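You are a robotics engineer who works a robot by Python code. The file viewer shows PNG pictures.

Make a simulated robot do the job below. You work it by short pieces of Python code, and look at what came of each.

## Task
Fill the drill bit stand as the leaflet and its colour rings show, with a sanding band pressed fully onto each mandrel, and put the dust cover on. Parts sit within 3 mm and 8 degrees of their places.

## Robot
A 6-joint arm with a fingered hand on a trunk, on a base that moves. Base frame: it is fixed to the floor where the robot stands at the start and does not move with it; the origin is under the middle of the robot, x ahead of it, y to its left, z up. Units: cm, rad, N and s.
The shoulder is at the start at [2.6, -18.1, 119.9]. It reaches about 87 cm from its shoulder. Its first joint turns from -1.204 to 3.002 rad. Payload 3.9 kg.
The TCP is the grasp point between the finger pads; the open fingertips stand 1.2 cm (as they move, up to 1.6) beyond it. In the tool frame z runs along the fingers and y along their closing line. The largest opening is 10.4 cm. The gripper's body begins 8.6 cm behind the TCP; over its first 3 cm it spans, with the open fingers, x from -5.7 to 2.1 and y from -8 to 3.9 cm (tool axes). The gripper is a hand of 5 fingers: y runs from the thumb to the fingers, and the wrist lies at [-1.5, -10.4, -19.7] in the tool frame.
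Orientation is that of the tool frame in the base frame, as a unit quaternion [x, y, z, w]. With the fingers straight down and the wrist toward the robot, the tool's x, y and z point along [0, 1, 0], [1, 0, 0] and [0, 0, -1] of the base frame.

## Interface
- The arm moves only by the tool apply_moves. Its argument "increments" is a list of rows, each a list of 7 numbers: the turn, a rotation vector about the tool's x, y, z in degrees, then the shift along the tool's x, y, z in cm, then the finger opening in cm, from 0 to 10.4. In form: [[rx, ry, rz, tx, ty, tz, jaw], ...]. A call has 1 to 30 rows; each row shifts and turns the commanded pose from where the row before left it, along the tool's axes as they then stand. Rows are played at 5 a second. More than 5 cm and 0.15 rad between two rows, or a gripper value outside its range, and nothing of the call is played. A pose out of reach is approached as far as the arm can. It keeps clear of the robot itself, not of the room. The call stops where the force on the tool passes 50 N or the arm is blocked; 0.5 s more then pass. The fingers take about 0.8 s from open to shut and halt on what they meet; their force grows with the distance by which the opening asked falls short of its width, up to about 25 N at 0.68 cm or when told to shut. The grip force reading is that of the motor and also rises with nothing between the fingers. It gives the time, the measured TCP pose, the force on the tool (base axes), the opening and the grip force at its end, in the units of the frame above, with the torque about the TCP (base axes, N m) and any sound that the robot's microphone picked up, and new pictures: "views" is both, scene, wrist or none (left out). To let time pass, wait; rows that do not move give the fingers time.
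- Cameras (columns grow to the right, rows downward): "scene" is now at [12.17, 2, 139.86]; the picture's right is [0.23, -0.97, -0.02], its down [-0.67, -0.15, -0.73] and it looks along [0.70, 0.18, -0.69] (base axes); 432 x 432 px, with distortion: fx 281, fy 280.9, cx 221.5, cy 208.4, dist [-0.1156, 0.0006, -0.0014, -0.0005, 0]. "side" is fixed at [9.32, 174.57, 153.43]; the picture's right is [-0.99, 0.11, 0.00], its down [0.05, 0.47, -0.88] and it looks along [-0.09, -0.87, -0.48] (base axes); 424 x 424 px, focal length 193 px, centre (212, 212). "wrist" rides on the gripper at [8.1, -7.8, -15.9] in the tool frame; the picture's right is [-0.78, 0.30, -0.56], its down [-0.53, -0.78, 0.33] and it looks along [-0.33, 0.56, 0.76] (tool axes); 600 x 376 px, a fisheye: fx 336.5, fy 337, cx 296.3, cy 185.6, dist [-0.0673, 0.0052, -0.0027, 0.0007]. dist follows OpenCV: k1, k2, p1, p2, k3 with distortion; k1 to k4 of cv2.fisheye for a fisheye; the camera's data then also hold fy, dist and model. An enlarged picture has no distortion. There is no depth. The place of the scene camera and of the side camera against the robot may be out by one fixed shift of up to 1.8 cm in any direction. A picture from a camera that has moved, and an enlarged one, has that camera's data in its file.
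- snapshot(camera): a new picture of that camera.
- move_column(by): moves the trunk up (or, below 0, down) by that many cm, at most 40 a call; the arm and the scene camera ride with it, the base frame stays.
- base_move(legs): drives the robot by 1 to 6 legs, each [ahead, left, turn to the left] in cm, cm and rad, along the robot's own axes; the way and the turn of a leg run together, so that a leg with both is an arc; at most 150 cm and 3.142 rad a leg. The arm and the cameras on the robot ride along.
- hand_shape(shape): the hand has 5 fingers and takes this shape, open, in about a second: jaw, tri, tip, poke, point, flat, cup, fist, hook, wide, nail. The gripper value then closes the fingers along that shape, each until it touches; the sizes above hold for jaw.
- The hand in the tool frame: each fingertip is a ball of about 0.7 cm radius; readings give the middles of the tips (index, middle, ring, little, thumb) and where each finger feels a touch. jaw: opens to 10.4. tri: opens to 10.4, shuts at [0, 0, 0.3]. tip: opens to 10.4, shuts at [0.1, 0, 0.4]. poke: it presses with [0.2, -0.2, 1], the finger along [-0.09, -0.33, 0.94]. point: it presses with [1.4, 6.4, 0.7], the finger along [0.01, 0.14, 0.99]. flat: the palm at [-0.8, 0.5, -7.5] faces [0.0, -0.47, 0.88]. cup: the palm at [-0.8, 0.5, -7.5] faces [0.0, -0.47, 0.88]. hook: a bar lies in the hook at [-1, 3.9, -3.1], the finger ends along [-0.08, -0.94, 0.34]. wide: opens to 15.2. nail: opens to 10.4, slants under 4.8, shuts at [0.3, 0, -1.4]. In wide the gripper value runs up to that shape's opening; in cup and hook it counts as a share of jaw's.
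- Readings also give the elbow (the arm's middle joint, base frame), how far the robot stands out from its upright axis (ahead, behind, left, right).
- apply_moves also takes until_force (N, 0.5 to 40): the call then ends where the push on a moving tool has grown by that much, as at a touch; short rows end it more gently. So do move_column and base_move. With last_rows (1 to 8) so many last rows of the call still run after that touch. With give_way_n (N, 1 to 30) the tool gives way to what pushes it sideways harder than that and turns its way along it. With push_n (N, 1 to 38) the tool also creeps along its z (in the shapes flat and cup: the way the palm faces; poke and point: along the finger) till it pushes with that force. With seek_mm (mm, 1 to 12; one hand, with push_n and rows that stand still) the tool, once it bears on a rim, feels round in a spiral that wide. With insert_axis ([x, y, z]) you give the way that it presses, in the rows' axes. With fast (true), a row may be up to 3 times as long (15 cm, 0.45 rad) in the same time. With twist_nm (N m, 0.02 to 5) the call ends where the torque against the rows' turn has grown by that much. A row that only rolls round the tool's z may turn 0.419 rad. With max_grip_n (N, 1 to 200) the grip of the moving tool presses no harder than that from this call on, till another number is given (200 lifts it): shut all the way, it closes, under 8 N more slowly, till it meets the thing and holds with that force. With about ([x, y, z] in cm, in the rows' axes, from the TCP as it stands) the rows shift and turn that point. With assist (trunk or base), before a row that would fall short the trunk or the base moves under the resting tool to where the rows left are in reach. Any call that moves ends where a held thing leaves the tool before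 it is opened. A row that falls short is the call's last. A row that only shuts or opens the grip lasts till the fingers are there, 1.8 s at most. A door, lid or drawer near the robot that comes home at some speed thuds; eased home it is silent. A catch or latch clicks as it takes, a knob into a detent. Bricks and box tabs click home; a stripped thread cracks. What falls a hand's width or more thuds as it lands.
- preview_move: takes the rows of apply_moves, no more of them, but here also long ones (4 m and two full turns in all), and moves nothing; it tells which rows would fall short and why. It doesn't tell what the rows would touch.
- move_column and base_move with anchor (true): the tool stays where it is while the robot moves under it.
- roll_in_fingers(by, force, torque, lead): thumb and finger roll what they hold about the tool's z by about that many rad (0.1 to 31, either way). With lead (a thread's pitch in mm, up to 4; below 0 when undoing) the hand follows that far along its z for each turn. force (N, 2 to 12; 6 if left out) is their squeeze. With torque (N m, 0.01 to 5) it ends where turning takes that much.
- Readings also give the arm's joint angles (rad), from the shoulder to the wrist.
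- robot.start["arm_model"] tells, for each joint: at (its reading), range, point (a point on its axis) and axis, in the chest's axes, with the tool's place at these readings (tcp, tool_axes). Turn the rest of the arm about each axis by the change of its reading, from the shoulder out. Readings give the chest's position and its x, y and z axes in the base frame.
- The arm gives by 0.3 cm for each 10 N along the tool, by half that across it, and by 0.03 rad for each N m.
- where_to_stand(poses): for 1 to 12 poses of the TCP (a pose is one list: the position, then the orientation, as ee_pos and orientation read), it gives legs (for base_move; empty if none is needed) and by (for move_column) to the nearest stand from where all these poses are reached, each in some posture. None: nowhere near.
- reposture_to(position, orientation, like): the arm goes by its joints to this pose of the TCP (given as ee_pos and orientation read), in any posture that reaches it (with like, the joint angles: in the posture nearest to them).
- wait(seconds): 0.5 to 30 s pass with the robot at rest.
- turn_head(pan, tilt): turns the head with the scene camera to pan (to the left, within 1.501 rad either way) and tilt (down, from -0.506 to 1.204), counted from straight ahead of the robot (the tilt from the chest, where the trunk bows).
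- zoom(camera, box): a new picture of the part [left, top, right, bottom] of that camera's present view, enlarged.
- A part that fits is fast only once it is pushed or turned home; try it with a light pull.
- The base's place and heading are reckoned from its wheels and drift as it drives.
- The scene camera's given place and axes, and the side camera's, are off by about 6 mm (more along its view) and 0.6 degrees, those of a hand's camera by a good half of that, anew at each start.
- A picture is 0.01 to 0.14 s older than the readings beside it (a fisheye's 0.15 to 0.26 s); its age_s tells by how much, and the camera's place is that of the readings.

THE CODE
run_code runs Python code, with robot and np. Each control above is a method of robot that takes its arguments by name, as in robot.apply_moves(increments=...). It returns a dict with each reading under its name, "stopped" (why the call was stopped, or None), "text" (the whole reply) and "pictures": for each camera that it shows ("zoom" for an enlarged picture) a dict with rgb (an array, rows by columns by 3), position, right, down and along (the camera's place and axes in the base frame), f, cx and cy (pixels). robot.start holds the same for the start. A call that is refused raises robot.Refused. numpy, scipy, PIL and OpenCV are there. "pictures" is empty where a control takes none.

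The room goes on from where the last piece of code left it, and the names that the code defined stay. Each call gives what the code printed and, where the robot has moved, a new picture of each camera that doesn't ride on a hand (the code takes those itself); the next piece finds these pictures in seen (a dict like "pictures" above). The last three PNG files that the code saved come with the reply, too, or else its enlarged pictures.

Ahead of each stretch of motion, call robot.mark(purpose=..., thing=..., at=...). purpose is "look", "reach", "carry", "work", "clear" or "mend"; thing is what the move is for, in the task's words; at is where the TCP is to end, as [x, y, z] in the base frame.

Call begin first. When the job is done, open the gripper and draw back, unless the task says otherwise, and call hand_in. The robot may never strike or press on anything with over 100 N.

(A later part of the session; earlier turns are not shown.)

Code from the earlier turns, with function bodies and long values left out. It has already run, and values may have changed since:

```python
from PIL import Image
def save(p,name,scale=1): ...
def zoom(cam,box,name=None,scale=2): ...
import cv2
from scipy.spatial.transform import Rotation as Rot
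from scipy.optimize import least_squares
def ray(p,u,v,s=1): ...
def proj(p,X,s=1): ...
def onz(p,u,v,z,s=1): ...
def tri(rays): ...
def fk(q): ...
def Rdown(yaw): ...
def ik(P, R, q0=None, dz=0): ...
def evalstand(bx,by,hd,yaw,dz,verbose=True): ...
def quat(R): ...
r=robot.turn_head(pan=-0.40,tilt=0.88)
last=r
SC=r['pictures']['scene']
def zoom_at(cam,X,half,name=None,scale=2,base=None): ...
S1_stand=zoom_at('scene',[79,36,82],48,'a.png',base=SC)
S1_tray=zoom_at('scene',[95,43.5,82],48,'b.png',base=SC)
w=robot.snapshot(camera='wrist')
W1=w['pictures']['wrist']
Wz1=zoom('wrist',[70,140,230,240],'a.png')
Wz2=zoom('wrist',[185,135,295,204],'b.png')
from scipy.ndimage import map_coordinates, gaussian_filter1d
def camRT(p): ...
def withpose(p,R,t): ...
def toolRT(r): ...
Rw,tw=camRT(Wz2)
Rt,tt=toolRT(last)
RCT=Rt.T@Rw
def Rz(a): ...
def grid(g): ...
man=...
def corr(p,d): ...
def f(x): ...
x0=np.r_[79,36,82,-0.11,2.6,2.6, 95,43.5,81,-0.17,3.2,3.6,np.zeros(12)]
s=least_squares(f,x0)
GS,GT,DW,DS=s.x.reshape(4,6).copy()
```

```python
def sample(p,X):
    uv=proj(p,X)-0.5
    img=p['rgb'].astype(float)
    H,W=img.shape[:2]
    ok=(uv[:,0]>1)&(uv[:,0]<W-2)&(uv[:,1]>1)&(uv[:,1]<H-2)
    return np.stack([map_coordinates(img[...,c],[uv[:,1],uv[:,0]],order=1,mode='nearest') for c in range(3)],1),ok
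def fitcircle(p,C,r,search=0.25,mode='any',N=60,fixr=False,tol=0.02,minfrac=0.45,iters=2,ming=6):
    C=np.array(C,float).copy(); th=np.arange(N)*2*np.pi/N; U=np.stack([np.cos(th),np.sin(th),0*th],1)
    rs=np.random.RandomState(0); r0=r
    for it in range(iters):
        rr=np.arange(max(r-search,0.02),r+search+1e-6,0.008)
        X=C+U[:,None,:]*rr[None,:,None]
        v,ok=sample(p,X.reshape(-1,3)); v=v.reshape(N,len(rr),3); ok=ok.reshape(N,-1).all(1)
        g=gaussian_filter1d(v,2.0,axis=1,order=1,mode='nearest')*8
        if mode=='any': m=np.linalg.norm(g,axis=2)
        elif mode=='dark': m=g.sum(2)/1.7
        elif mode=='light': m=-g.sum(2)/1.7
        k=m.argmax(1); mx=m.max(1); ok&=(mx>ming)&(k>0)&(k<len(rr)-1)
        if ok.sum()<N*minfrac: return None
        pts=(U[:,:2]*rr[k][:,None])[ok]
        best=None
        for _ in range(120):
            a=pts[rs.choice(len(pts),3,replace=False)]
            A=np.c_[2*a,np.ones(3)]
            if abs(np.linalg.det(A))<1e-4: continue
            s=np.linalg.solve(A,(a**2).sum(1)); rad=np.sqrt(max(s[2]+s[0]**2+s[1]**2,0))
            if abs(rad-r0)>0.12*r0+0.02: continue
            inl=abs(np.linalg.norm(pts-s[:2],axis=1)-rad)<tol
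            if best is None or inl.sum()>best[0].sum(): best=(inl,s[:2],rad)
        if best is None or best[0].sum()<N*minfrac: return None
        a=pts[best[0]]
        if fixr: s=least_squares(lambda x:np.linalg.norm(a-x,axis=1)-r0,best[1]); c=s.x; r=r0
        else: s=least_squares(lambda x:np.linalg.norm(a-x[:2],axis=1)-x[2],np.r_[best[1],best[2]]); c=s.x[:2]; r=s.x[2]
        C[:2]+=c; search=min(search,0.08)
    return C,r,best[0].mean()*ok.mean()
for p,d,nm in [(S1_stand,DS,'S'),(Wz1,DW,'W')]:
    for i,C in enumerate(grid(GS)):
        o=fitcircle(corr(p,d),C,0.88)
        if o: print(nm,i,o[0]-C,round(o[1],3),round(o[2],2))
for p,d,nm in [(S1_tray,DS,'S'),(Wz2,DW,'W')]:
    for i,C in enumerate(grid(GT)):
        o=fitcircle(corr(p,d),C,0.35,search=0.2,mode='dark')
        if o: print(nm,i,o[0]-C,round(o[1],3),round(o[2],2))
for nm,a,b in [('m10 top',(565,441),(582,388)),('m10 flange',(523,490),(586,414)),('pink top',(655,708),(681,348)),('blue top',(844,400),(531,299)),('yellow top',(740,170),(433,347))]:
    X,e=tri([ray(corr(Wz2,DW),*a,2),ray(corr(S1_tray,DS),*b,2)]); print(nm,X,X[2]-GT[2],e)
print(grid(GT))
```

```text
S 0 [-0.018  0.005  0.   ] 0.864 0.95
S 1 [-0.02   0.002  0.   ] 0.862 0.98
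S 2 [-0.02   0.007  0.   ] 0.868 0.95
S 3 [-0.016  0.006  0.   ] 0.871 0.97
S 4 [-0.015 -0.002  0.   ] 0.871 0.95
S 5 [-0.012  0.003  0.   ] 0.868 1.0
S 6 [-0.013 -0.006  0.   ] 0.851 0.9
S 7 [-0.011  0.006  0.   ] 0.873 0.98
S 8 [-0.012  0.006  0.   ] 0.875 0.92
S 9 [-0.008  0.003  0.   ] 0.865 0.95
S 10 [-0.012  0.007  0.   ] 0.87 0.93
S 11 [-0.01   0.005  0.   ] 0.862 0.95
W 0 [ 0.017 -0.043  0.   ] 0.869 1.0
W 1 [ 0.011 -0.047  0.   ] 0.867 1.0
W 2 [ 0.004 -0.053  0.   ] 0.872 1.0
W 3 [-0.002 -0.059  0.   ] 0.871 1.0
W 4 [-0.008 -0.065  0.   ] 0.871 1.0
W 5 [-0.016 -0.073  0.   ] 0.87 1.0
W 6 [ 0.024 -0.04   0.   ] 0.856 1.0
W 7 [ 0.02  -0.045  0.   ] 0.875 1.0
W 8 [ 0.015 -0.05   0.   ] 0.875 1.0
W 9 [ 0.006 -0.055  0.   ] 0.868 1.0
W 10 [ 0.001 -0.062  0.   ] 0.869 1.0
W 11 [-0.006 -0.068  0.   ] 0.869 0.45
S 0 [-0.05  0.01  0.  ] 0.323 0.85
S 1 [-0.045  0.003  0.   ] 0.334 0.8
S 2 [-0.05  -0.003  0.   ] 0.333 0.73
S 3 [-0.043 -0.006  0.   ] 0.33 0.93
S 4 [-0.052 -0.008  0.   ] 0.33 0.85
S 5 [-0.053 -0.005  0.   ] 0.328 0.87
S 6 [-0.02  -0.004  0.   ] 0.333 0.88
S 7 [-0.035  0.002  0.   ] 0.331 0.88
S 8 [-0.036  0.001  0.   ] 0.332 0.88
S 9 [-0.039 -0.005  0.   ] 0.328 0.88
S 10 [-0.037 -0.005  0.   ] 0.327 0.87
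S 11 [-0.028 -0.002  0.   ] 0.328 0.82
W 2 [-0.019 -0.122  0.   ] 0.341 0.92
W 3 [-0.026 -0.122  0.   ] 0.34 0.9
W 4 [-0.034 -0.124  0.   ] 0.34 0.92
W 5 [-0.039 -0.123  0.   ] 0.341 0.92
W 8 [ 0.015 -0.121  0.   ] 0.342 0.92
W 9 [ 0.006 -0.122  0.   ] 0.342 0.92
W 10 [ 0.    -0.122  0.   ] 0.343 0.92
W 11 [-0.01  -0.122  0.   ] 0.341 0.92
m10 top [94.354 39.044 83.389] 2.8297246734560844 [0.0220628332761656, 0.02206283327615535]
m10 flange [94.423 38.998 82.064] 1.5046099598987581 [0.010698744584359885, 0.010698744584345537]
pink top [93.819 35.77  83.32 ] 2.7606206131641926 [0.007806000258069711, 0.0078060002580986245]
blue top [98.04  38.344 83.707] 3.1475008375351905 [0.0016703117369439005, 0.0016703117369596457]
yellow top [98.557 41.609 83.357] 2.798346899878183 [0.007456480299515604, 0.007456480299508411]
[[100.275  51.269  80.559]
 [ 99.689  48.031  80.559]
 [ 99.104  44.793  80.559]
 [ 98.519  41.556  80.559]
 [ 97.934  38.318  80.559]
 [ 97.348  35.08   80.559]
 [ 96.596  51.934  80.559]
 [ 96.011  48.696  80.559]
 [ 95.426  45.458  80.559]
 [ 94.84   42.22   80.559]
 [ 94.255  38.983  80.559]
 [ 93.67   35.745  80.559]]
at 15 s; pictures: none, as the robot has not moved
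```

```python
YAW=42.0
RW=Rdown(YAW)
class C_: pass
cmd=C_(); cmd.R,cmd.P=toolRT(last); cmd.jaw=10.4
def rows_for(poses):
    R,P=cmd.R.copy(),cmd.P.copy(); rows=[]
    for (Rn,Pn,j) in poses:
        rv=np.degrees(Rot.from_matrix(R.T@Rn).as_rotvec()); t=R.T@(np.array(Pn)-P)
        rows.append([float(v) for v in np.r_[rv,t,j]]); R,P=Rn,np.array(Pn,float)
    return rows
def smooth_poly(pts,rad):
    pts=[np.array(p,float) for p in pts]; out=[pts[0]]
    for i in range(1,len(pts)-1):
        a,b,c=pts[i-1],pts[i],pts[i+1]
        ra=rad[i-1] if np.ndim(rad) else rad
        d1=min(ra,np.linalg.norm(b-a)*(0.5 if i>1 else 0.95)); d2=min(ra,np.linalg.norm(c-b)*(0.5 if i<len(pts)-2 else 0.95))
        p0=b+(a-b)/np.linalg.norm(a-b)*d1; p2=b+(c-b)/np.linalg.norm(c-b)*d2
        for t in np.linspace(0,1,12): out.append((1-t)**2*p0+2*t*(1-t)*b+t*t*p2)
    out.append(pts[-1]); return np.array(out)
def plan(vias,R=None,jaw=None,v=3.0,rad=2.0,nmin=2,jawspan=(0,1),rotspan=(0,1)):
    R=cmd.R if R is None else R; jaw=cmd.jaw if jaw is None else jaw
    pl=smooth_poly([cmd.P]+list(vias),rad); s=np.r_[0,np.cumsum(np.linalg.norm(np.diff(pl,axis=0),axis=1))]
    rv=Rot.from_matrix(cmd.R.T@R).as_rotvec()
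    n=int(max(nmin,np.ceil(s[-1]*1.57/v),np.ceil(np.linalg.norm(rv)*1.57/0.12/(rotspan[1]-rotspan[0]))))
    poses=[]
    for k in range(1,n+1):
        u=0.5-0.5*np.cos(np.pi*k/n)
        P=np.array([np.interp(u*s[-1],s,pl[:,c]) for c in range(3)]) if s[-1]>1e-9 else cmd.P.copy()
        uj=np.clip((u-jawspan[0])/(jawspan[1]-jawspan[0]),0,1); ur=np.clip((u-rotspan[0])/(rotspan[1]-rotspan[0]),0,1)
        poses.append((cmd.R@Rot.from_rotvec(rv*ur).as_matrix(),P,cmd.jaw+(jaw-cmd.jaw)*uj))
    return poses
LOG=[]
def play(poses,quiet=False,**kw):
    global last
    r=robot.apply_moves(increments=rows_for(poses),**kw); last=r
    Rm,Pm=toolRT(r)
    if r['stopped'] or 'push_n' in kw or 'give_way_n' in kw:
        cmd.R,cmd.P=poses[-1][0],Pm.copy(); cmd.jaw=poses[-1][2]
    else: cmd.R,cmd.P,cmd.jaw=poses[-1][0],np.array(poses[-1][1],float),poses[-1][2]
    LOG.append((cmd.P.copy(),Pm,r))
    if not quiet: brief(r)
    return r
def brief(r):
    Rm,Pm=toolRT(r)
    extra=[l for l in r['text'].split('\n') if not any(l.startswith(k) for k in ['clock','ee_pos','orientation','ft_','opening','finger_force','shape','fingertips:','joint angles','elbow','trunk travel','robot x','stands out','chest','head pan'])]
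    print('t',r['clock'],'P',Pm,'d',(Pm-cmd.P).round(2),'dR',np.degrees(Rot.from_matrix(Rm@cmd.R.T).as_rotvec()).round(2),'F',r['ft_force'],'open',r['opening'],'grip',r['finger_force'],'tips',r['fingertips'][0],r['fingertips'][4],'stop',r['stopped'],extra)
def go(vias,R=None,jaw=None,v=3.0,rad=2.0,nmin=2,jawspan=(0,1),rotspan=(0,1),**kw):
    return play(plan(vias,R,jaw,v,rad,nmin,jawspan,rotspan),**kw)

STATES=[]
def norm_xy(p,X):
    R,t=camRT(p); c=R.T@(X-t); return c[:2]/c[2]
def detect(p,pc,kind,ids=None):
    # p picture, pc: the picture with the corrected pose; gives normalised coordinates of the circle centres
    out={}
    G=grid(GS if kind=='s' else GT)
    for i,C in enumerate(G):
        if ids is not None and i not in ids: continue
        o=fitcircle(pc,C,RR[0],search=0.28,minfrac=0.55) if kind=='s' else fitcircle(pc,C,RR[1],search=0.22,mode='dark',minfrac=0.6)
        if o: out[(kind,i)]=norm_xy(pc,o[0])
    return out
RR=[0.868,0.335]
st={'W':camRT(Wz2),'S':camRT(S1_stand),'oW':{},'oS':{}}
Wz3=zoom('wrist',[170,50,290,170])
for p in (Wz1,Wz2,Wz3):
    for k in 'st': st['oW'].update(detect(p,corr(p,DW),k))
st['oS'].update(detect(S1_stand,corr(S1_stand,DS),'s')); st['oS'].update(detect(S1_tray,corr(S1_tray,DS),'t'))
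print(len(st['oW']),len(st['oS'])); STATES.append(st)
tgt=grid(GT)[10]+[0,0,7.5]
robot.mark(purpose='reach',thing='first mandrel',at=(grid(GT)[10]+[0,0,3]).tolist())
r=go([tgt+[-1.5,-1.5,5],tgt],R=RW,jaw=2.0,rad=4)
print(r['joint angles'])
w=robot.snapshot(camera='wrist'); Wn=w['pictures']['wrist']; print(w['text']); save(Wn,'a.png',1.5)
```

```text
23 24
t 17.7 P [94.31 39.03 88.13] d [0.05 0.05 0.07] dR [ 0.2   0.16 -0.05] F [-0.3, 0.4, 0.6] open 1.89 grip 0.1 tips [-0.06, 1.58, 0.44] [-0.01, -1.71, 0.32] stop None ["joints allow a turn about the tool's z of: [1.047, -1.047]"]
[0.768, 0.01, 0.0, 1.433, 0.548, -1.731, -0.801]
taken
at 18 s; pictures: scene, side, a.png
```

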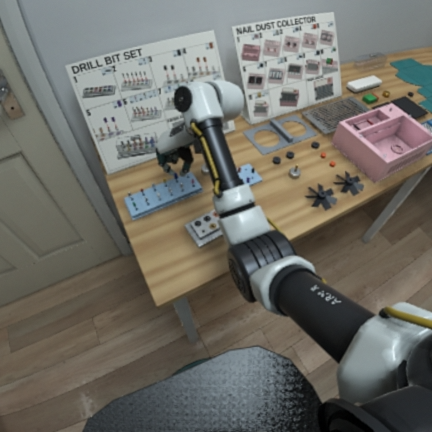

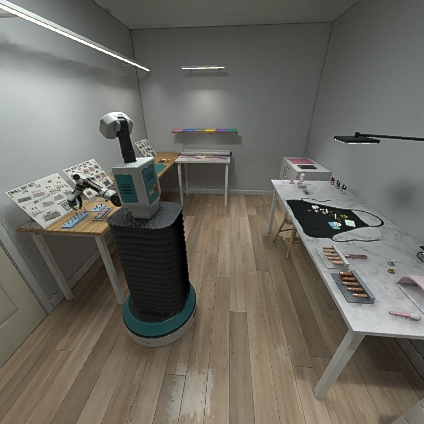

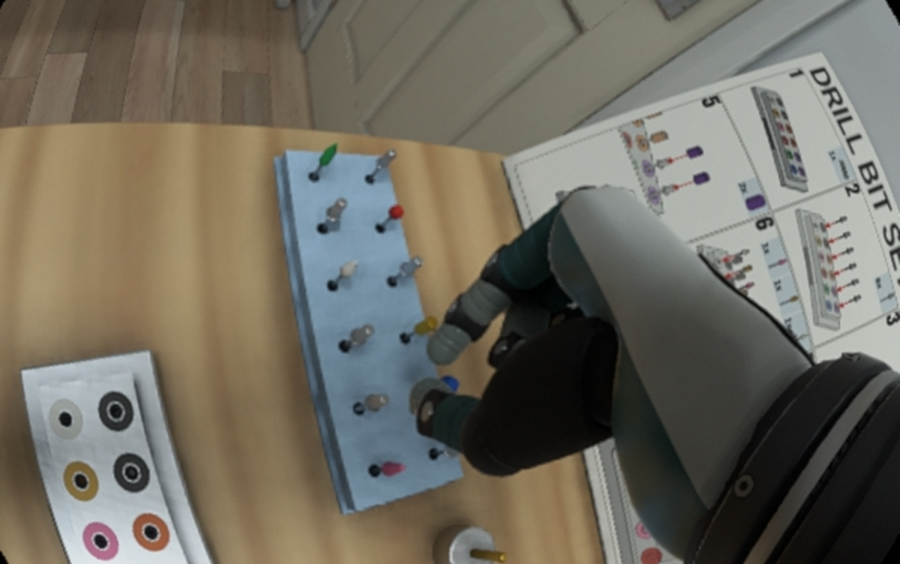

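```python
def LM(key,gs=None,gt=None):
    return grid((GS if gs is None else gs) if key[0]=='s' else (GT if gt is None else gt))[key[1]]
def applyd(RT,d): R,t=RT; return R@Rot.from_rotvec(d[:3]).as_matrix(),t+R@d[3:]
def reproj(RT,X): R,t=RT; c=(X-t)@R; return c[:,:2]/c[:,2:]
def bundle(states,verbose=True):
    global GS,GT,DW,DS
    n=len(states)
    def f(x):
        gs,gt,dw,ds=x[:6],x[6:12],x[12:18],x[18:24]; Gs,Gt=grid(gs),grid(gt); res=[]
        for k,st in enumerate(states):
            e=x[24+12*k:36+12*k]
            for cam,d,ee,sig in (('W',dw,e[:6],0.0004),('S',ds,e[6:],0.0002)):
                ob=st['o'+cam]
                if ob:
                    X=np.array([(Gs if kk[0]=='s' else Gt)[kk[1]] for kk in ob]); U=np.array(list(ob.values()))
                    res.append(((reproj(applyd(applyd(st[cam],d),ee),X)-U)/(sig*st.get('w',1))).ravel())
            res+=[e[:3]/0.002,e[3:6]/0.06,e[6:9]/0.0007,e[9:]/0.05]
        res+=[dw[:3]/0.005,dw[3:]/0.25,ds[:3]/0.01,ds[3:]/1.0]
        return np.concatenate(res)
    x0=np.r_[GS,GT,DW,DS,np.concatenate([st.get('e',np.zeros(12)) for st in states])]
    s=least_squares(f,x0,loss='soft_l1',f_scale=2.0,x_scale='jac')
    GS,GT,DW,DS=s.x[:24].reshape(4,6).copy()
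    for k,st in enumerate(states): st['e']=s.x[24+12*k:36+12*k]
    if verbose:
        print(np.array2string(s.x[:24].reshape(4,6),precision=4),'rms',np.sqrt(np.mean(s.fun**2)).round(2))
        print(np.array([st['e'] for st in states[-3:]]))
tmp={'W':camRT(Wn),'S':None,'oS':{},'oW':{},'w':4}
for key,uv in {('t',0):(369,179),('t',1):(380,227),('t',2):(392,281),('t',3):(405,337),('t',5):(434,454),('t',6):(314,177),('t',7):(322,228),('t',8):(333,285),('t',9):(344,345),('t',10):(358,408),('t',11):(374,470),('s',0):(116,411),('s',1):(132,472),('s',2):(151,532),('s',6):(66,419),('s',7):(81,481),('s',8):(100,541)}.items():
    o,d=ray(Wn,*uv,1.5); tmp['oW'][key]=norm_xy(Wn,o+d*30)
bundle(STATES+[tmp])
RR=[0.868*GS[4]/2.672,0.335*GS[4]/2.672]
Za=zoom('wrist',[180,90,330,240]); Zb=zoom('wrist',[200,200,350,350],'a.png',1.5); Zc=zoom('wrist',[10,230,156,376])
st={'W':camRT(Za),'oW':{},'oS':{}}
for p in (Za,Zb,Zc):
    for k in 'st': st['oW'].update(detect(p,corr(corr(p,DW),tmp['e'][:6]),k))
Sa=zoom('scene',[118,150,208,240],'b.png'); st['S']=camRT(Sa)
st['oS'].update(detect(Sa,corr(Sa,DS),'t'))
print(list(st['oW']),list(st['oS'])); STATES.append(st)
bundle(STATES)
```

```text
[[80.3201 35.7432 82.3154 -0.1187  2.6174  2.5203]
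 [96.5189 43.017  81.2971 -0.1853  3.2251  3.6289]
 [ 0.0024 -0.0009  0.0023 -0.004  -0.0434  0.0456]
 [-0.0034  0.0035  0.0233 -0.2572 -1.618   0.5115]] rms 0.45
[[-0.001 -0.    -0.     0.01   0.059  0.018 -0.     0.     0.    -0.001 -0.003  0.001]
 [ 0.001  0.     0.001 -0.01  -0.063 -0.016  0.     0.     0.     0.     0.     0.   ]]
[('t', 0), ('t', 1), ('t', 2), ('t', 3), ('t', 6), ('t', 7), ('t', 8), ('t', 9), ('t', 5), ('t', 10), ('t', 11), ('s', 0), ('s', 1), ('s', 2), ('s', 3), ('s', 4), ('s', 6), ('s', 7), ('s', 8), ('s', 9)] [('t', 0), ('t', 1), ('t', 2), ('t', 3), ('t', 4), ('t', 5), ('t', 6), ('t', 7), ('t', 8), ('t', 9), ('t', 10), ('t', 11)]
[[80.2937 35.7025 82.3729 -0.1194  2.6126  2.5134]
 [96.4477 42.9325 81.3709 -0.1858  3.2159  3.6166]
 [ 0.0012 -0.0013  0.002  -0.0018 -0.0553  0.0449]
 [-0.0023  0.0054  0.0242 -0.337  -1.5712  0.6288]] rms 0.32
[[-0.001 -0.     0.     0.017  0.061  0.02   0.    -0.     0.    -0.003 -0.006  0.016]
 [ 0.001 -0.     0.    -0.017 -0.065 -0.017 -0.     0.     0.     0.002  0.002 -0.015]]
at 18 s; pictures: a.png, b.png
```

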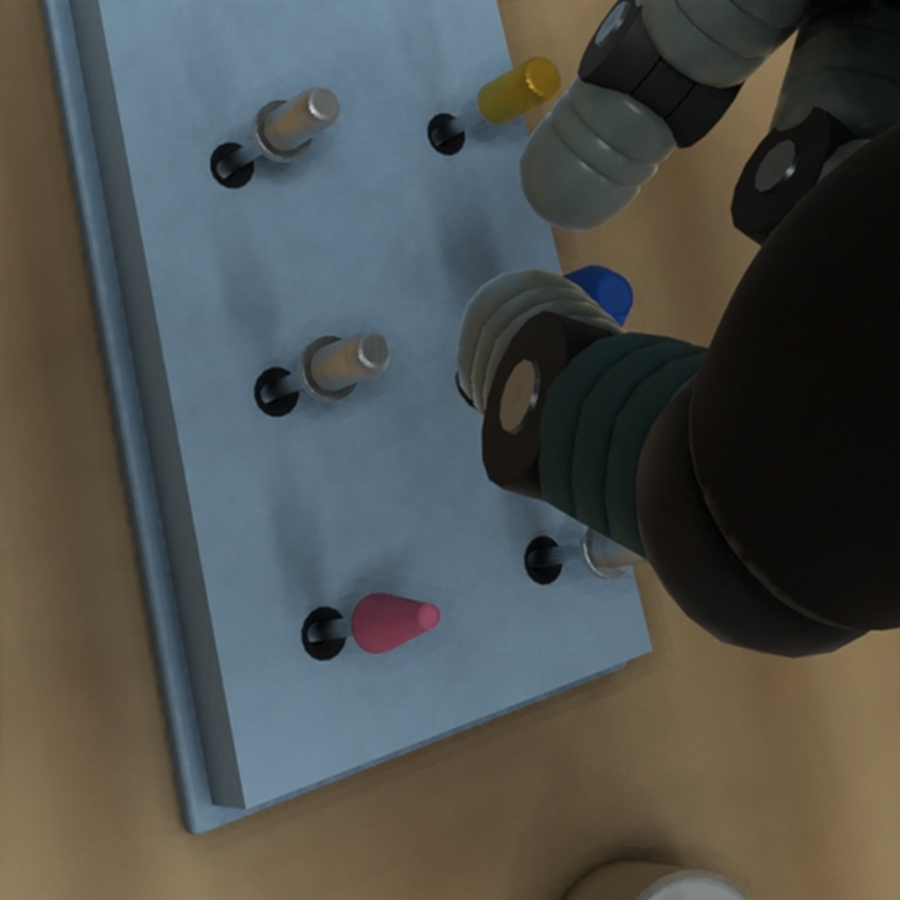

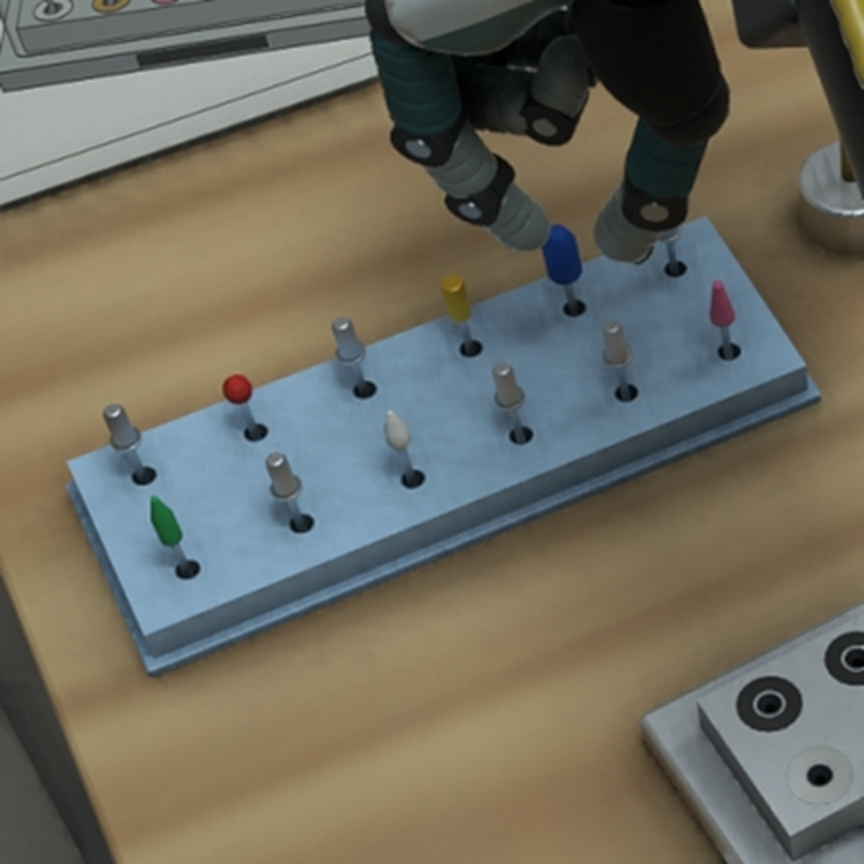

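```python
from PIL import ImageDraw
def bundle(states,verbose=True):
    global GS,GT,DW,DS
    def f(x):
        gs,gt,dw,ds=x[:6],x[6:12],x[12:18],x[18:24]; Gs,Gt=grid(gs),grid(gt); res=[]
        for k,st in enumerate(states):
            e=x[24+12*k:36+12*k]
            for cam,d,ee,sig in (('W',dw,e[:6],0.0003),('S',ds,e[6:],0.0002)):
                ob=st['o'+cam]
                if ob:
                    X=np.array([(Gs if kk[0]=='s' else Gt)[kk[1]] for kk in ob]); U=np.array(list(ob.values()))
                    res.append(((reproj(applyd(applyd(st[cam],d),ee),X)-U)/(sig*st.get('w',1))).ravel())
            res+=[e[:3]/0.002,e[3:6]/0.06,e[6:9]/0.0007,e[9:]/0.05]
        res+=[dw[:3]/0.005,dw[3:]/0.25,ds[:3]/0.01,ds[3:]/1.0,(gs[4:]-[2.6,2.5])/0.002,(gt[4:]-[3.2,3.6])/0.002]
        return np.concatenate(res)
    x0=np.r_[GS,GT,DW,DS,np.concatenate([st.get('e',np.zeros(12)) for st in states])]
    s=least_squares(f,x0,loss='soft_l1',f_scale=2.0,x_scale='jac')
    GS,GT,DW,DS=s.x[:24].reshape(4,6).copy()
    for k,st in enumerate(states): st['e']=s.x[24+12*k:36+12*k]
    if verbose:
        print(np.array2string(s.x[:24].reshape(4,6),precision=4),'rms',np.sqrt(np.mean(s.fun**2)).round(2))
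        print(np.array([st['e'] for st in states[-3:]]))
bundle(STATES); RR=[0.845,0.327]
def pcW(p,st): return corr(corr(p,DW),st['e'][:6])
def pcS(p,st): return corr(corr(p,DS),st['e'][6:])
def crop(pc,X,half,out=600):
    # picture cut out round the point X, half in cm; gives a new picture dict
    u,v=proj(pc,X)[0]; R,t=camRT(pc); h=half*pc['f']/((X-t)@R[:,2]); s=out/(2*h)
    M=np.array([[s,0,-(u-h)*s+0.5*s-0.5],[0,s,-(v-h)*s+0.5*s-0.5]])
    q=dict(pc); q['rgb']=cv2.warpAffine(np.asarray(pc['rgb']),M,(out,out),flags=cv2.INTER_CUBIC)
    q['f']=pc['f']*s; q['cx']=(pc['cx']-(u-h))*s; q['cy']=(pc['cy']-(v-h))*s; q.pop('fy',None)
    return q
def circ(C,r,n=(0,0,1),N=48):
    n=np.array(n,float); n/=np.linalg.norm(n); a=np.cross(n,[1,0.1,0.03]); a/=np.linalg.norm(a); b=np.cross(n,a)
    th=np.linspace(0,2*np.pi,N); return np.array(C)+r*(np.outer(np.cos(th),a)+np.outer(np.sin(th),b))
def draw(q,curves=(),spheres=(),gamma=0.75):
    im=Image.fromarray((255*(np.asarray(q['rgb'])/255.)**gamma).astype(np.uint8)); d=ImageDraw.Draw(im)
    cs=list(curves)+[(circ(C,r,np.array(C)-q['position']),col) for C,r,col in spheres]
    for X,col in cs: d.line([tuple(u) for u in proj(q,X)-0.5],fill=col,width=1)
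    return im
def side_by_side(ims,name):
    W=sum(i.width for i in ims); H=max(i.height for i in ims); o=Image.new('RGB',(W,H)); x=0
    for i in ims: o.paste(i,(x,0)); x+=i.width
    o.save(name)
st=STATES[-1]
Rt,tt=toolRT(last); Rw,tw=st['W']; print(Rt.T@(tw-tt)); print(Rt.T@Rw)
tips=[tt+Rt@np.array(last['fingertips'][i]) for i in (0,4)]
Zt=zoom('wrist',[245,205,335,295]); St=zoom('scene',[158,155,198,195])
sp=[(t_,0.7,'red') for t_ in tips]
side_by_side([draw(crop(pcW(Zt,st),tt+[0,0,-0.4],2.8),spheres=sp),draw(crop(pcS(St,st),tt+[0,0,-0.4],2.8),spheres=sp)],'a.png')
```

```text
[[80.2569 35.7507 82.5178 -0.1197  2.6     2.5005]
 [96.3341 42.9398 81.5291 -0.1862  3.2001  3.5998]
 [ 0.0012 -0.0009  0.0023 -0.0421 -0.0905  0.0221]
 [-0.0019  0.0055  0.0247 -0.3483 -1.5741  0.8108]] rms 0.34
[[-0.001 -0.     0.     0.008  0.051  0.06   0.    -0.     0.    -0.003 -0.005  0.016]
 [ 0.001  0.     0.    -0.011 -0.058 -0.059 -0.     0.     0.     0.002  0.002 -0.014]]
[  8.035  -7.871 -15.936]
[[-0.776 -0.533 -0.336]
 [ 0.295 -0.779  0.554]
 [-0.557  0.331  0.762]]
at 18 s; pictures: a.png
```

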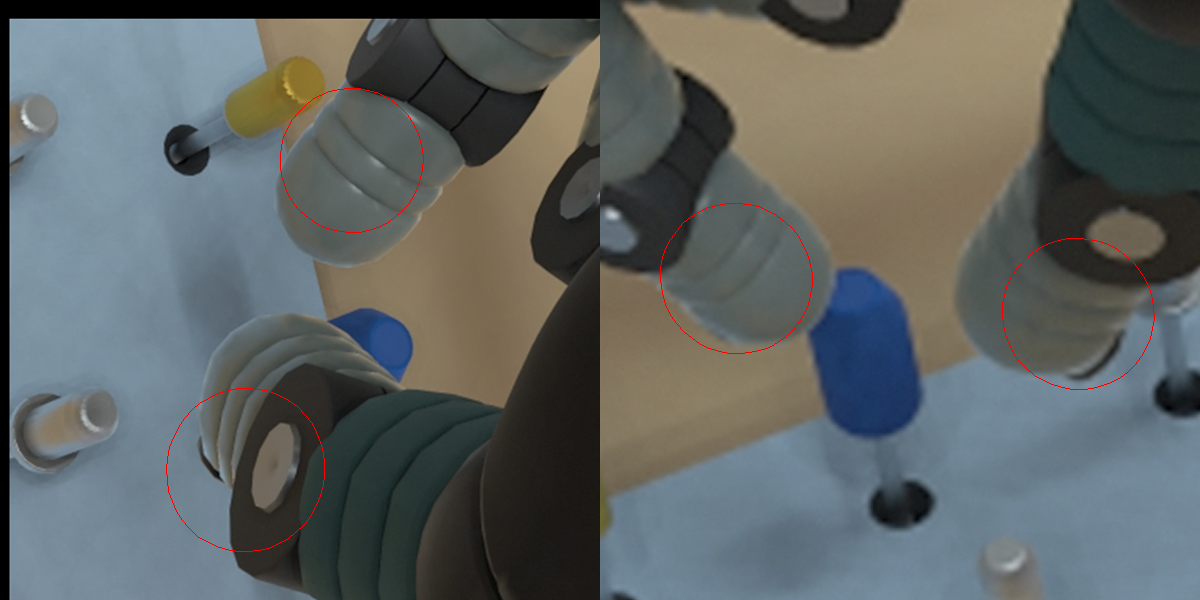

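```python
r2=robot.wait(seconds=0.5); brief(r2); print(r2['fingertips'])
Rw,tw=camRT(W1)
RCT=Rot.from_matrix([RCT,Rt.T@STATES[-1]['W'][0]]).mean().as_matrix(); TCT=np.array([8.1,-7.85,-15.93])
Rt1=Rw@RCT.T; tt1=tw-Rt1@TCT
big=dict(W1); big['rgb']=cv2.resize(np.asarray(W1['rgb']),None,fx=5,fy=5,interpolation=cv2.INTER_CUBIC)
for k in ('f','fy','cx','cy'): big[k]=W1[k]*5
big['cx']+=2.5; big['cy']+=2.5
im=draw(big,spheres=[(tt1+Rt1@np.array(a),0.7,'red') for a in ([0.01,5.85,0.28],[0.01,-5.96,0.23])])
side_by_side([im.crop((1400,650,1850,1100)),im.crop((1100,1430,1550,1880))],'a.png')
```

```text
t 18.2 P [94.3  39.02 88.13] d [0.04 0.04 0.07] dR [ 0.26  0.01 -0.16] F [-0.4, -0.9, 1.0] open 1.85 grip 0.0 tips [-0.03, 1.69, 0.41] [-0.05, -1.81, 0.35] stop None ['mean force: [0.2, -0.22, -0.03]']
[[-0.03, 1.69, 0.41], [-0.86, -0.34, -4.68], [-2.52, -0.65, -5.52], [-3.7, -0.79, -6.21], [-0.05, -1.81, 0.35]]
at 18 s; pictures: scene, side, a.png
```

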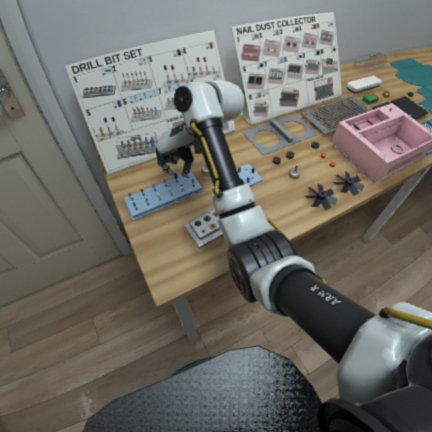

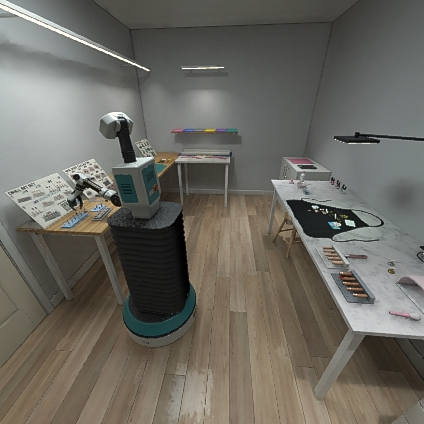

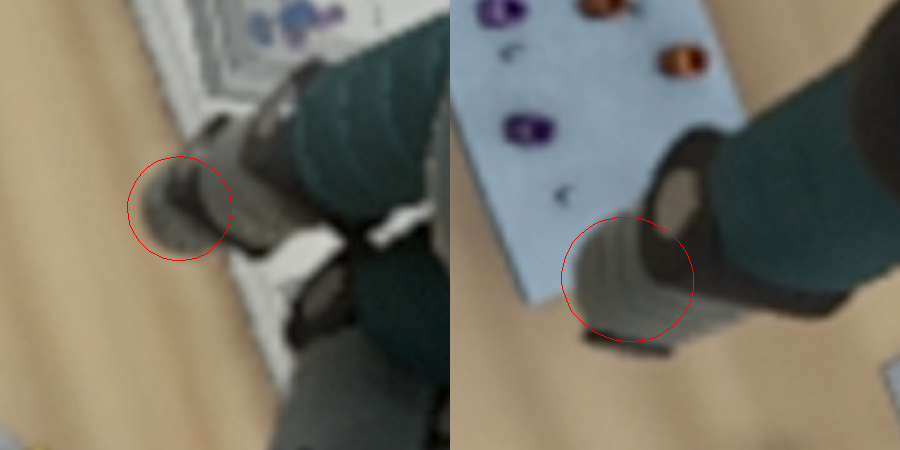

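```python
last=r2
Rt,tt=toolRT(last)
Zt=zoom('wrist',[245,200,335,290]); St=zoom('scene',[158,155,198,195])
print(camRT(Zt)[1],STATES[-1]['W'][1],camRT(St)[1],STATES[-1]['S'][1],Zt['age_s'],St['age_s'])
def toolfromcam(RT):
    Rw,tw=RT; R=Rw@RCT.T; return R,tw-R@TCT
Zt0=withpose(Zt,*st['W']); St0=withpose(St,*st['S'])
Rt,tt=toolfromcam(applyd(st['W'],st['e'][:6])); print(tt)
tips=[tt+Rt@np.array(last['fingertips'][i]) for i in (0,4)]
sp=[(t_,0.7,'red') for t_ in tips]
qa=crop(pcW(Zt0,st),tt+[0,0,-0.4],2.8); qb=crop(pcS(St0,st),tt+[0,0,-0.4],2.8)
side_by_side([draw(qa,spheres=sp),draw(qb,spheres=sp)],'a.png')
```

```text
[ 83.12  39.68 104.1 ] [ 83.13  39.69 104.1 ] [ 49.59  62.39 138.39] [ 49.59  62.39 138.39] 0.17 0.109
[94.305 39.01  88.193]
at 18 s; pictures: a.png
```

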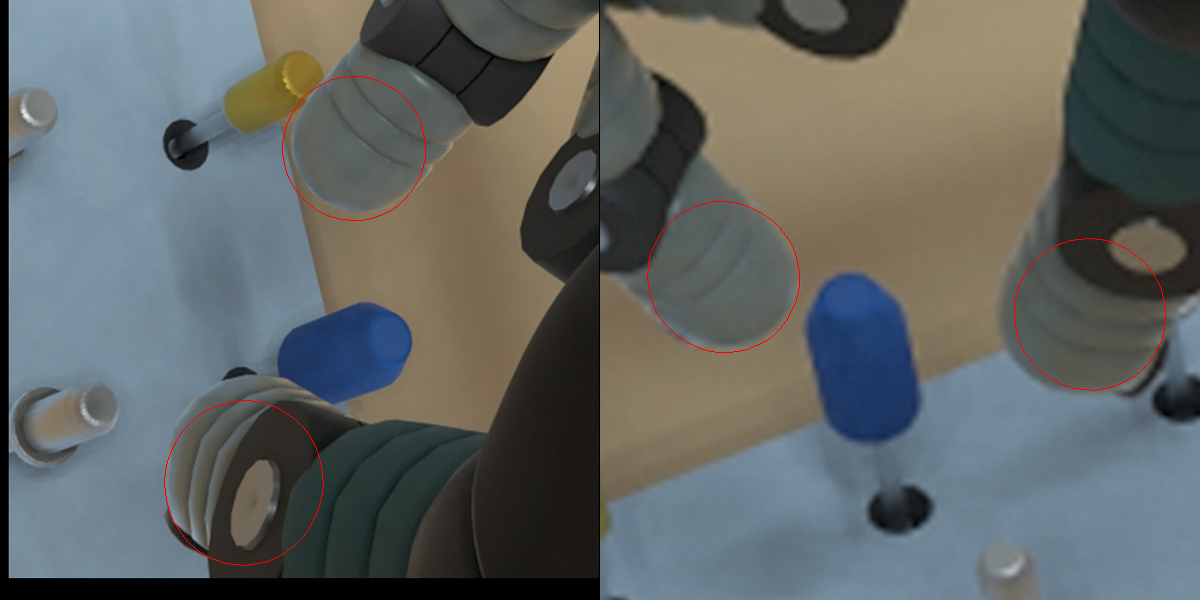

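```python
X,e=tri([ray(qa,98,407),ray(qb,405,560)]); print(X,e,grid(GT)[10],X[2]-GT[2])
PIN=np.array([0.0,0.0,0.38])   # pinch point in the tool frame
act=tt.copy()
goal=np.r_[grid(GT)[10][:2],GT[2]+2.2]
dP=goal-(act+Rt@PIN); print(dP)
tgt=cmd.P+dP
robot.mark(purpose='reach',thing='first mandrel',at=tgt.tolist())
r=go([tgt+[0,0,1.8],tgt],v=1.6,rad=1.0)
def observe(cams='WS',near='t',half=5.5,show=None):
    # pictures of the resting robot, pose of both cameras from the hole grids
    st={'oW':{},'oS':{},'S':None,'W':None,'pics':{}}
    Rt,tt=toolRT(last)
    w=robot.snapshot(camera='wrist')['pictures']['wrist']; st['W']=camRT(w); st['pics']['w']=w
    boxes=[[170,170,330,330],[150,40,330,220],[20,130,220,330]]
    for b in boxes:
        p=withpose(zoom('wrist',b),*st['W']); pc=corr(p,DW)
        for k in 'st':
            for kk,vv in detect(p,pc,k).items(): st['oW'].setdefault(kk,vv)
    st['pics']['W']=withpose(zoom('wrist',[235,205,325,295]),*st['W'])
    if 'S' in cams:
        s=robot.snapshot(camera='scene')['pictures']['scene']; st['S']=camRT(s); sc=corr(s,DS)
        for k,g in (('s',GS),('t',GT)):
            u,v=proj(sc,g[:3])[0]; p=withpose(zoom('scene',[u-42,v-42,u+42,v+42]),*st['S'])
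            st['oS'].update(detect(p,corr(p,DS),k))
        u,v=proj(sc,tt+[0,0,-2])[0]; st['pics']['S']=withpose(zoom('scene',[u-25,v-25,u+25,v+25]),*st['S'])
    solve_state(st); st['r']=last; st['cmd']=cmd.P.copy()
    return st
def solve_state(st):
    Gs,Gt=grid(GS),grid(GT)
    def f(e):
        res=[]
        for cam,d,ee,sig in (('W',DW,e[:6],0.0003),('S',DS,e[6:],0.0002)):
            ob=st['o'+cam]
            if ob:
                X=np.array([(Gs if kk[0]=='s' else Gt)[kk[1]] for kk in ob]); U=np.array(list(ob.values()))
                res.append(((reproj(applyd(applyd(st[cam],d),ee),X)-U)/sig).ravel())
        res+=[e[:3]/0.002,e[3:6]/0.06,e[6:9]/0.0007,e[9:]/0.05]
        return np.concatenate(res)
    s=least_squares(f,np.zeros(12),loss='soft_l1',f_scale=2.0,x_scale='jac'); st['e']=s.x; st['rms']=np.sqrt(np.mean(s.fun**2))
    st['R'],st['P']=toolfromcam(applyd(st['W'],st['e'][:6]))
def info(st): print('nW',len(st['oW']),'nS',len(st['oS']),'rms %.2f'%st['rms'],'e',st['e'],'tool',st['P'],'-cmd',st['P']-st['cmd'],'dR',np.degrees(Rot.from_matrix(st['R']@cmd.R.T).as_rotvec()).round(2))
def tipspheres(st):
    ft=st['r']['fingertips']; return [(st['P']+st['R']@np.array(ft[0]),0.7,'red'),(st['P']+st['R']@np.array(ft[4]),0.8,'red')]
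def views(st,X,half=2.4,curves=(),spheres=(),name='a.png',out=600):
    qa=crop(pcW(st['pics']['W'],st),X,half,out); ims=[draw(qa,curves,spheres)]; qb=None
    if 'S' in st['pics']:
        qb=crop(pcS(st['pics']['S'],st),X,half,out); ims.append(draw(qb,curves,spheres))
    side_by_side(ims,name); return qa,qb
st=observe(); info(st); STATES.append(st)
H=grid(GT)[10]
qa,qb=views(st,H+[0,0,1.8],curves=[(circ(H+[0,0,2.72],0.29),'lime'),(circ(H+[0,0,1.45],0.45),'lime'),(circ(H,0.327),'cyan')],spheres=tipspheres(st))
```

```text
[93.724 38.689 84.43 ] [0.03677116560212487, 0.03677116560211075] [93.677 38.556 81.529] 2.90078651716388
[-0.627 -0.456 -4.084]
t 19.4 P [93.58 38.35 84.08] d [-0.05 -0.18  0.1 ] dR [ 0.2   0.16 -0.16] F [0.6, 0.2, -0.2] open 1.85 grip 0.0 tips [-0.03, 1.69, 0.41] [-0.05, -1.81, 0.35] stop None ["joints allow a turn about the tool's z of: [1.047, -0.873]"]
nW 15 nS 15 rms 0.52 e [-0.001  0.001  0.002  0.094 -0.005 -0.169  0.    -0.     0.     0.005  0.008 -0.007] tool [93.594 38.474 84.218] -cmd [-0.035 -0.052  0.243] dR [ 0.21  0.11 -0.12]
at 19 s; pictures: scene, side, a.png
```

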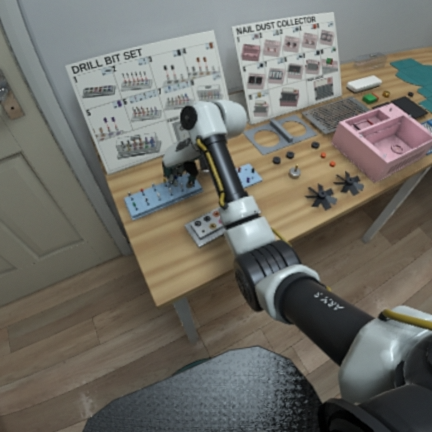

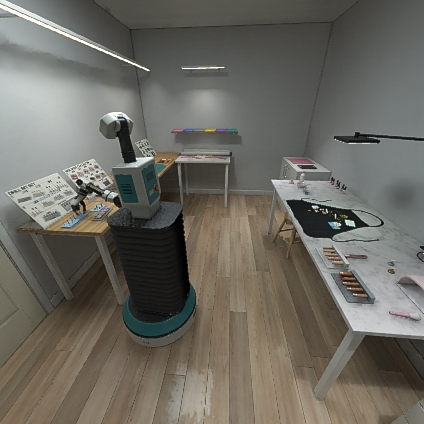

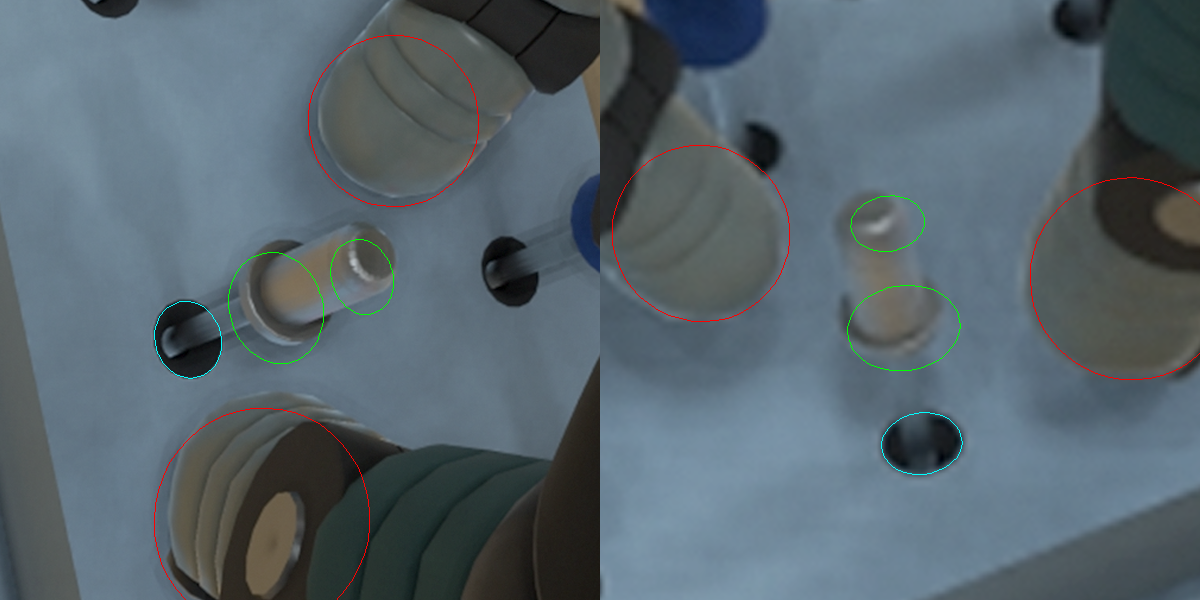

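```python
print(tri([ray(qa,372,255),ray(qb,272,211)]),tri([ray(qa,286,294),ray(qb,288,312)]))
ex,ey=RW[:,0],RW[:,1]
tgt=cmd.P+0.05*ex+0.12*ey+[0,0,-0.1]
def hold(n=1,jaw=None): return [(cmd.R,cmd.P.copy(),cmd.jaw if jaw is None else jaw)]*n
robot.mark(purpose='reach',thing='first mandrel',at=tgt.tolist())
r=play([(RW,tgt,2.0),(RW,tgt,0.0),(RW,tgt,0.0),(RW,tgt,0.0)],max_grip_n=7.5)
print(r['text'])
st=observe(); info(st); STATES.append(st)
qa,qb=views(st,H+[0,0,1.8],curves=[(circ(H+[0,0,2.8],0.29),'lime'),(circ(H+[0,0,1.5],0.42),'lime'),(circ(H,0.327),'cyan')],spheres=tipspheres(st))
```

```text
(array([93.645, 38.694, 84.526]), [0.00619055406683686, 0.006190554066841184]) (array([93.702, 38.645, 83.191]), [0.030778845864629742, 0.030778845864619347])
t 21.1 P [93.58 38.56 83.89] d [-0.1  -0.08  0.01] dR [ 0.26  0.01 -0.16] F [0.3, 0.5, -0.3] open 0.29 grip 7.4 tips [0.21, 0.71, 0.42] [-0.08, -0.83, 0.33] stop None ['mean force: [-0.06, -0.04, 0.28]', 'touch: [[-0.05, 0.31, 0.41], -, -, -, [-0.13, -0.33, 0.4]]', "joints allow a turn about the tool's z of: [1.047, -0.873]"]
clock: 21.1
ee_pos: [93.58, 38.56, 83.89]
orientation: [0.408, 0.913, 0.002, -0.001]
ft_force: [0.3, 0.5, -0.3]
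mean force: [-0.06, -0.04, 0.28]
ft_torque: [0.02, -0.04, 0.0]
opening: 0.29
finger_force: 7.4
shape: tip
fingertips: [[0.21, 0.71, 0.42], [-0.96, -0.39, -5.31], [-2.47, -0.73, -6.04], [-3.61, -0.79, -6.69], [-0.08, -0.83, 0.33]]
touch: [[-0.05, 0.31, 0.41], -, -, -, [-0.13, -0.33, 0.4]]
joint angles: [0.707, 0.021, 0.0, 1.396, 0.553, -1.648, -0.853]
elbow: [59.66, 44.07, 95.19]
joints allow a turn about the tool's z of: [1.047, -0.873]
trunk travel left (down, up): [-30.8, 15.0]
robot x, y, heading: [40.64, 68.89, -0.27]
stands out: [65.7, 31.7, 28.4, 29.3]
chest position: [39.32, 68.97, 120.29]
chest axes: [[0.9618, -0.2667, -0.0621], [0.2673, 0.9636, 0.002], [0.0593, -0.0185, 0.9981]]
head pan, tilt: [-0.401, 0.881]
nW 15 nS 15 rms 0.47 e [ 0.001 -0.002  0.    -0.059  0.036 -0.068  0.    -0.     0.     0.008  0.012 -0.011] tool [93.636 38.668 83.875] -cmd [-0.048  0.024  0.   ] dR [ 0.21  0.15 -0.12]
at 21 s; pictures: scene, side, a.png
```

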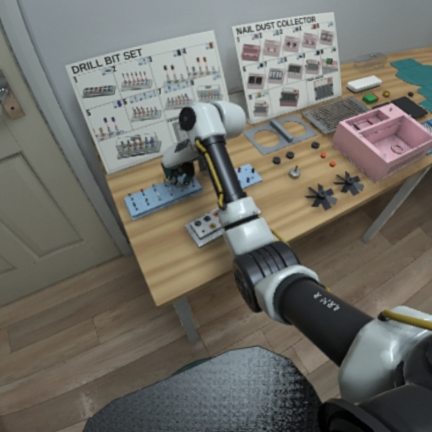

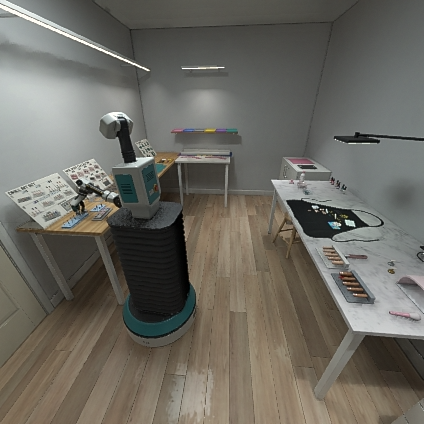

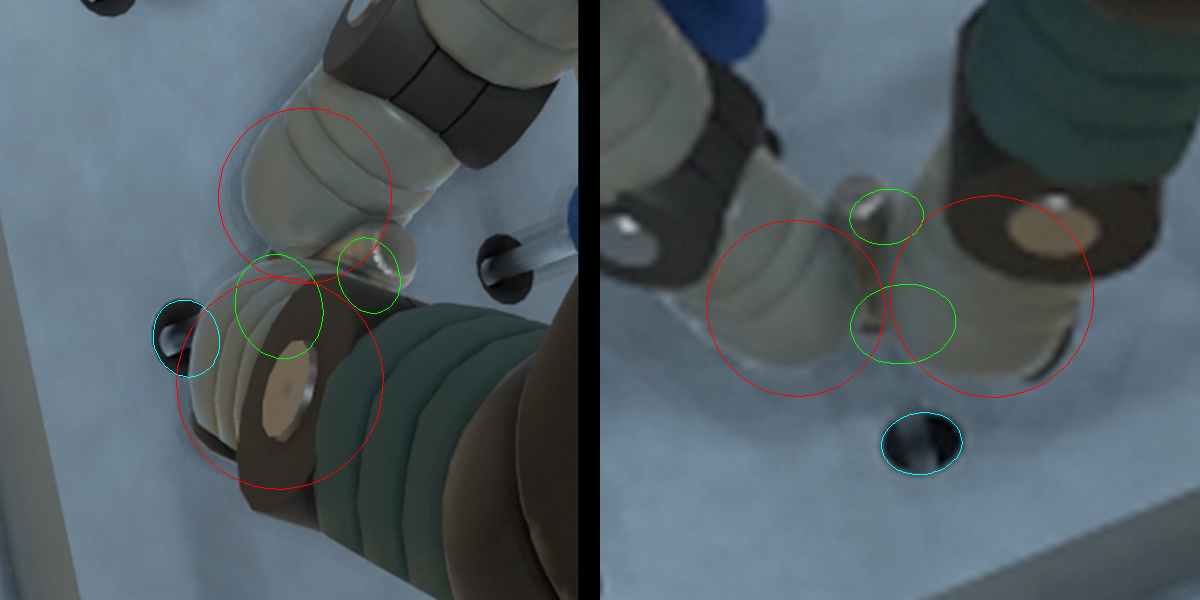

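```python
print(tri([ray(qa,388,252),ray(qb,260,198)]))
def go(vias,R=None,jaw=None,v=3.0,rad=2.0,nmin=2,jawspan=(0,1),rotspan=(0,1),settle=2,pre=(),**kw):
    if pre:
        sv=(cmd.R,cmd.P,cmd.jaw); cmd.R,cmd.P,cmd.jaw=pre[-1][0],np.array(pre[-1][1],float),pre[-1][2]
    ps=plan(vias,R,jaw,v,rad,nmin,jawspan,rotspan)
    if pre: cmd.R,cmd.P,cmd.jaw=sv
    return play(list(pre)+ps+[ps[-1]]*settle,**kw)
HS=grid(GS)[5]
tgt=np.r_[HS[:2]+0.09*ex[:2],87.1]
robot.mark(purpose='carry',thing='first mandrel',at=[tgt[0],tgt[1],85.0])
p0=cmd.P.copy()
r=go([p0+[0,0,5.0],tgt+[0,0,1.8],tgt],v=2.6,rad=2.2)
st=observe(); info(st); STATES.append(st)
qa,qb=views(st,HS+[0,0,2.2],half=2.8,curves=[(circ(HS,0.327),'cyan'),(np.array([HS,HS+[0,0,5]]),'lime')])
```

```text
(array([93.837, 38.672, 84.48 ]), [0.018616243944309812, 0.018616243944287843])
t 24.3 P [80.68 29.52 87.14] d [0.02 0.31 0.04] dR [ 0.26  0.01 -0.16] F [-0.6, 0.2, 0.6] open 0.26 grip 7.6 tips [0.21, 0.71, 0.42] [0.08, -0.82, 0.34] stop None ['mean force: [-0.07, -0.09, 0.42]', 'touch: [[0.0, 0.32, 0.41], -, -, -, [0.0, -0.28, 0.45]]', "joints allow a turn about the tool's z of: [2.618, -0.524]"]
nW 17 nS 24 rms 0.42 e [-0.    -0.     0.002 -0.065  0.158 -0.009  0.    -0.     0.    -0.003  0.005 -0.009] tool [80.642 29.441 87.044] -cmd [-0.02   0.227 -0.056] dR [ 0.18  0.12 -0.1 ]
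at 24 s; pictures: scene, side, a.png
```

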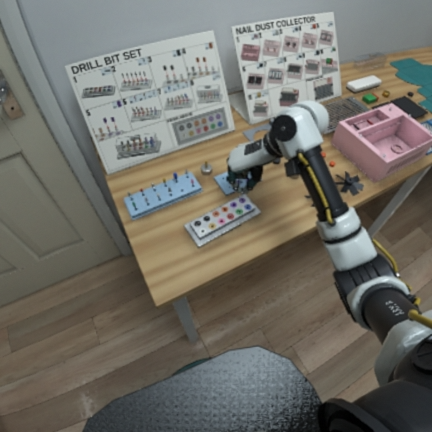

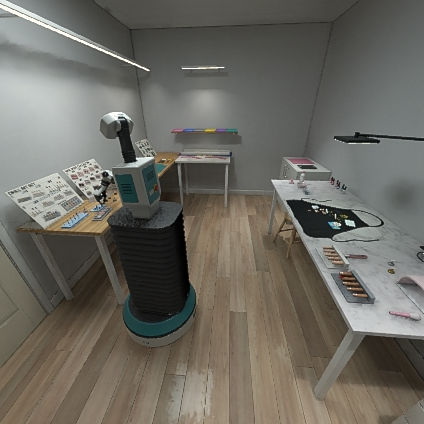

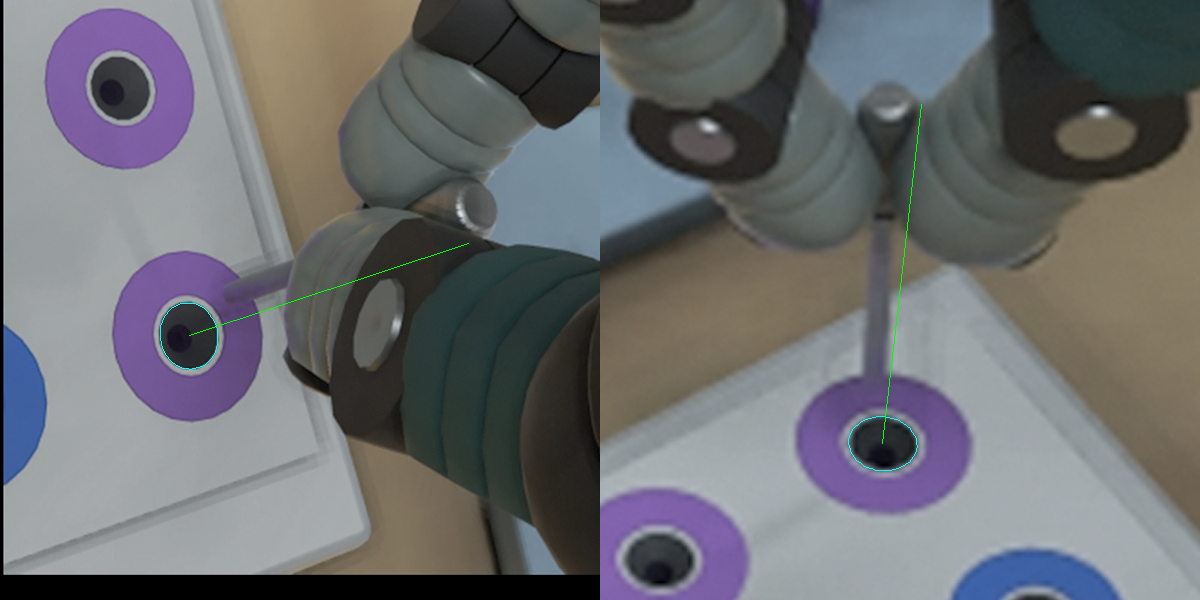

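```python
top,e1=tri([ray(qa,477,206),ray(qb,287,99)]); bot,e2=tri([ray(qa,232,293),ray(qb,275,390)])
print(top,e1,bot,e2,np.linalg.norm(top-bot),'bot-hole',bot-HS,'lean',np.degrees((top-bot)[:2]/np.linalg.norm(top-bot)))
print('in tool',st['R'].T@(top-st['P']),st['R'].T@(bot-st['P']))
def cyl(q,A,B,r,col='yellow',ends=True):
    A=np.array(A);B=np.array(B); a=(B-A)/np.linalg.norm(B-A); n=np.cross(a,A-q['position']); n/=np.linalg.norm(n)
    out=[(np.array([A+s*r*n,B+s*r*n]),col) for s in (-1,1)]
    if ends: out+=[(circ(A,r,a),col),(circ(B,r,a),col)]
    return out
qa2,qb2=views(st,bot+[0,0,0.3],half=1.2,curves=[(circ(bot,0.1175),'yellow')])
```

```text
[80.913 29.407 87.6  ] [0.016509353749974646, 0.01650935374998068] [80.673 29.42  83.654] [0.019394480139207707, 0.019394480139205545] 3.9534568004299824 bot-hole [-0.049  0.272  1.136] lean [ 3.465 -0.192]
in tool [-0.204  0.179 -0.557] [-0.049  0.007  3.39 ]
at 24 s; pictures: a.png
```

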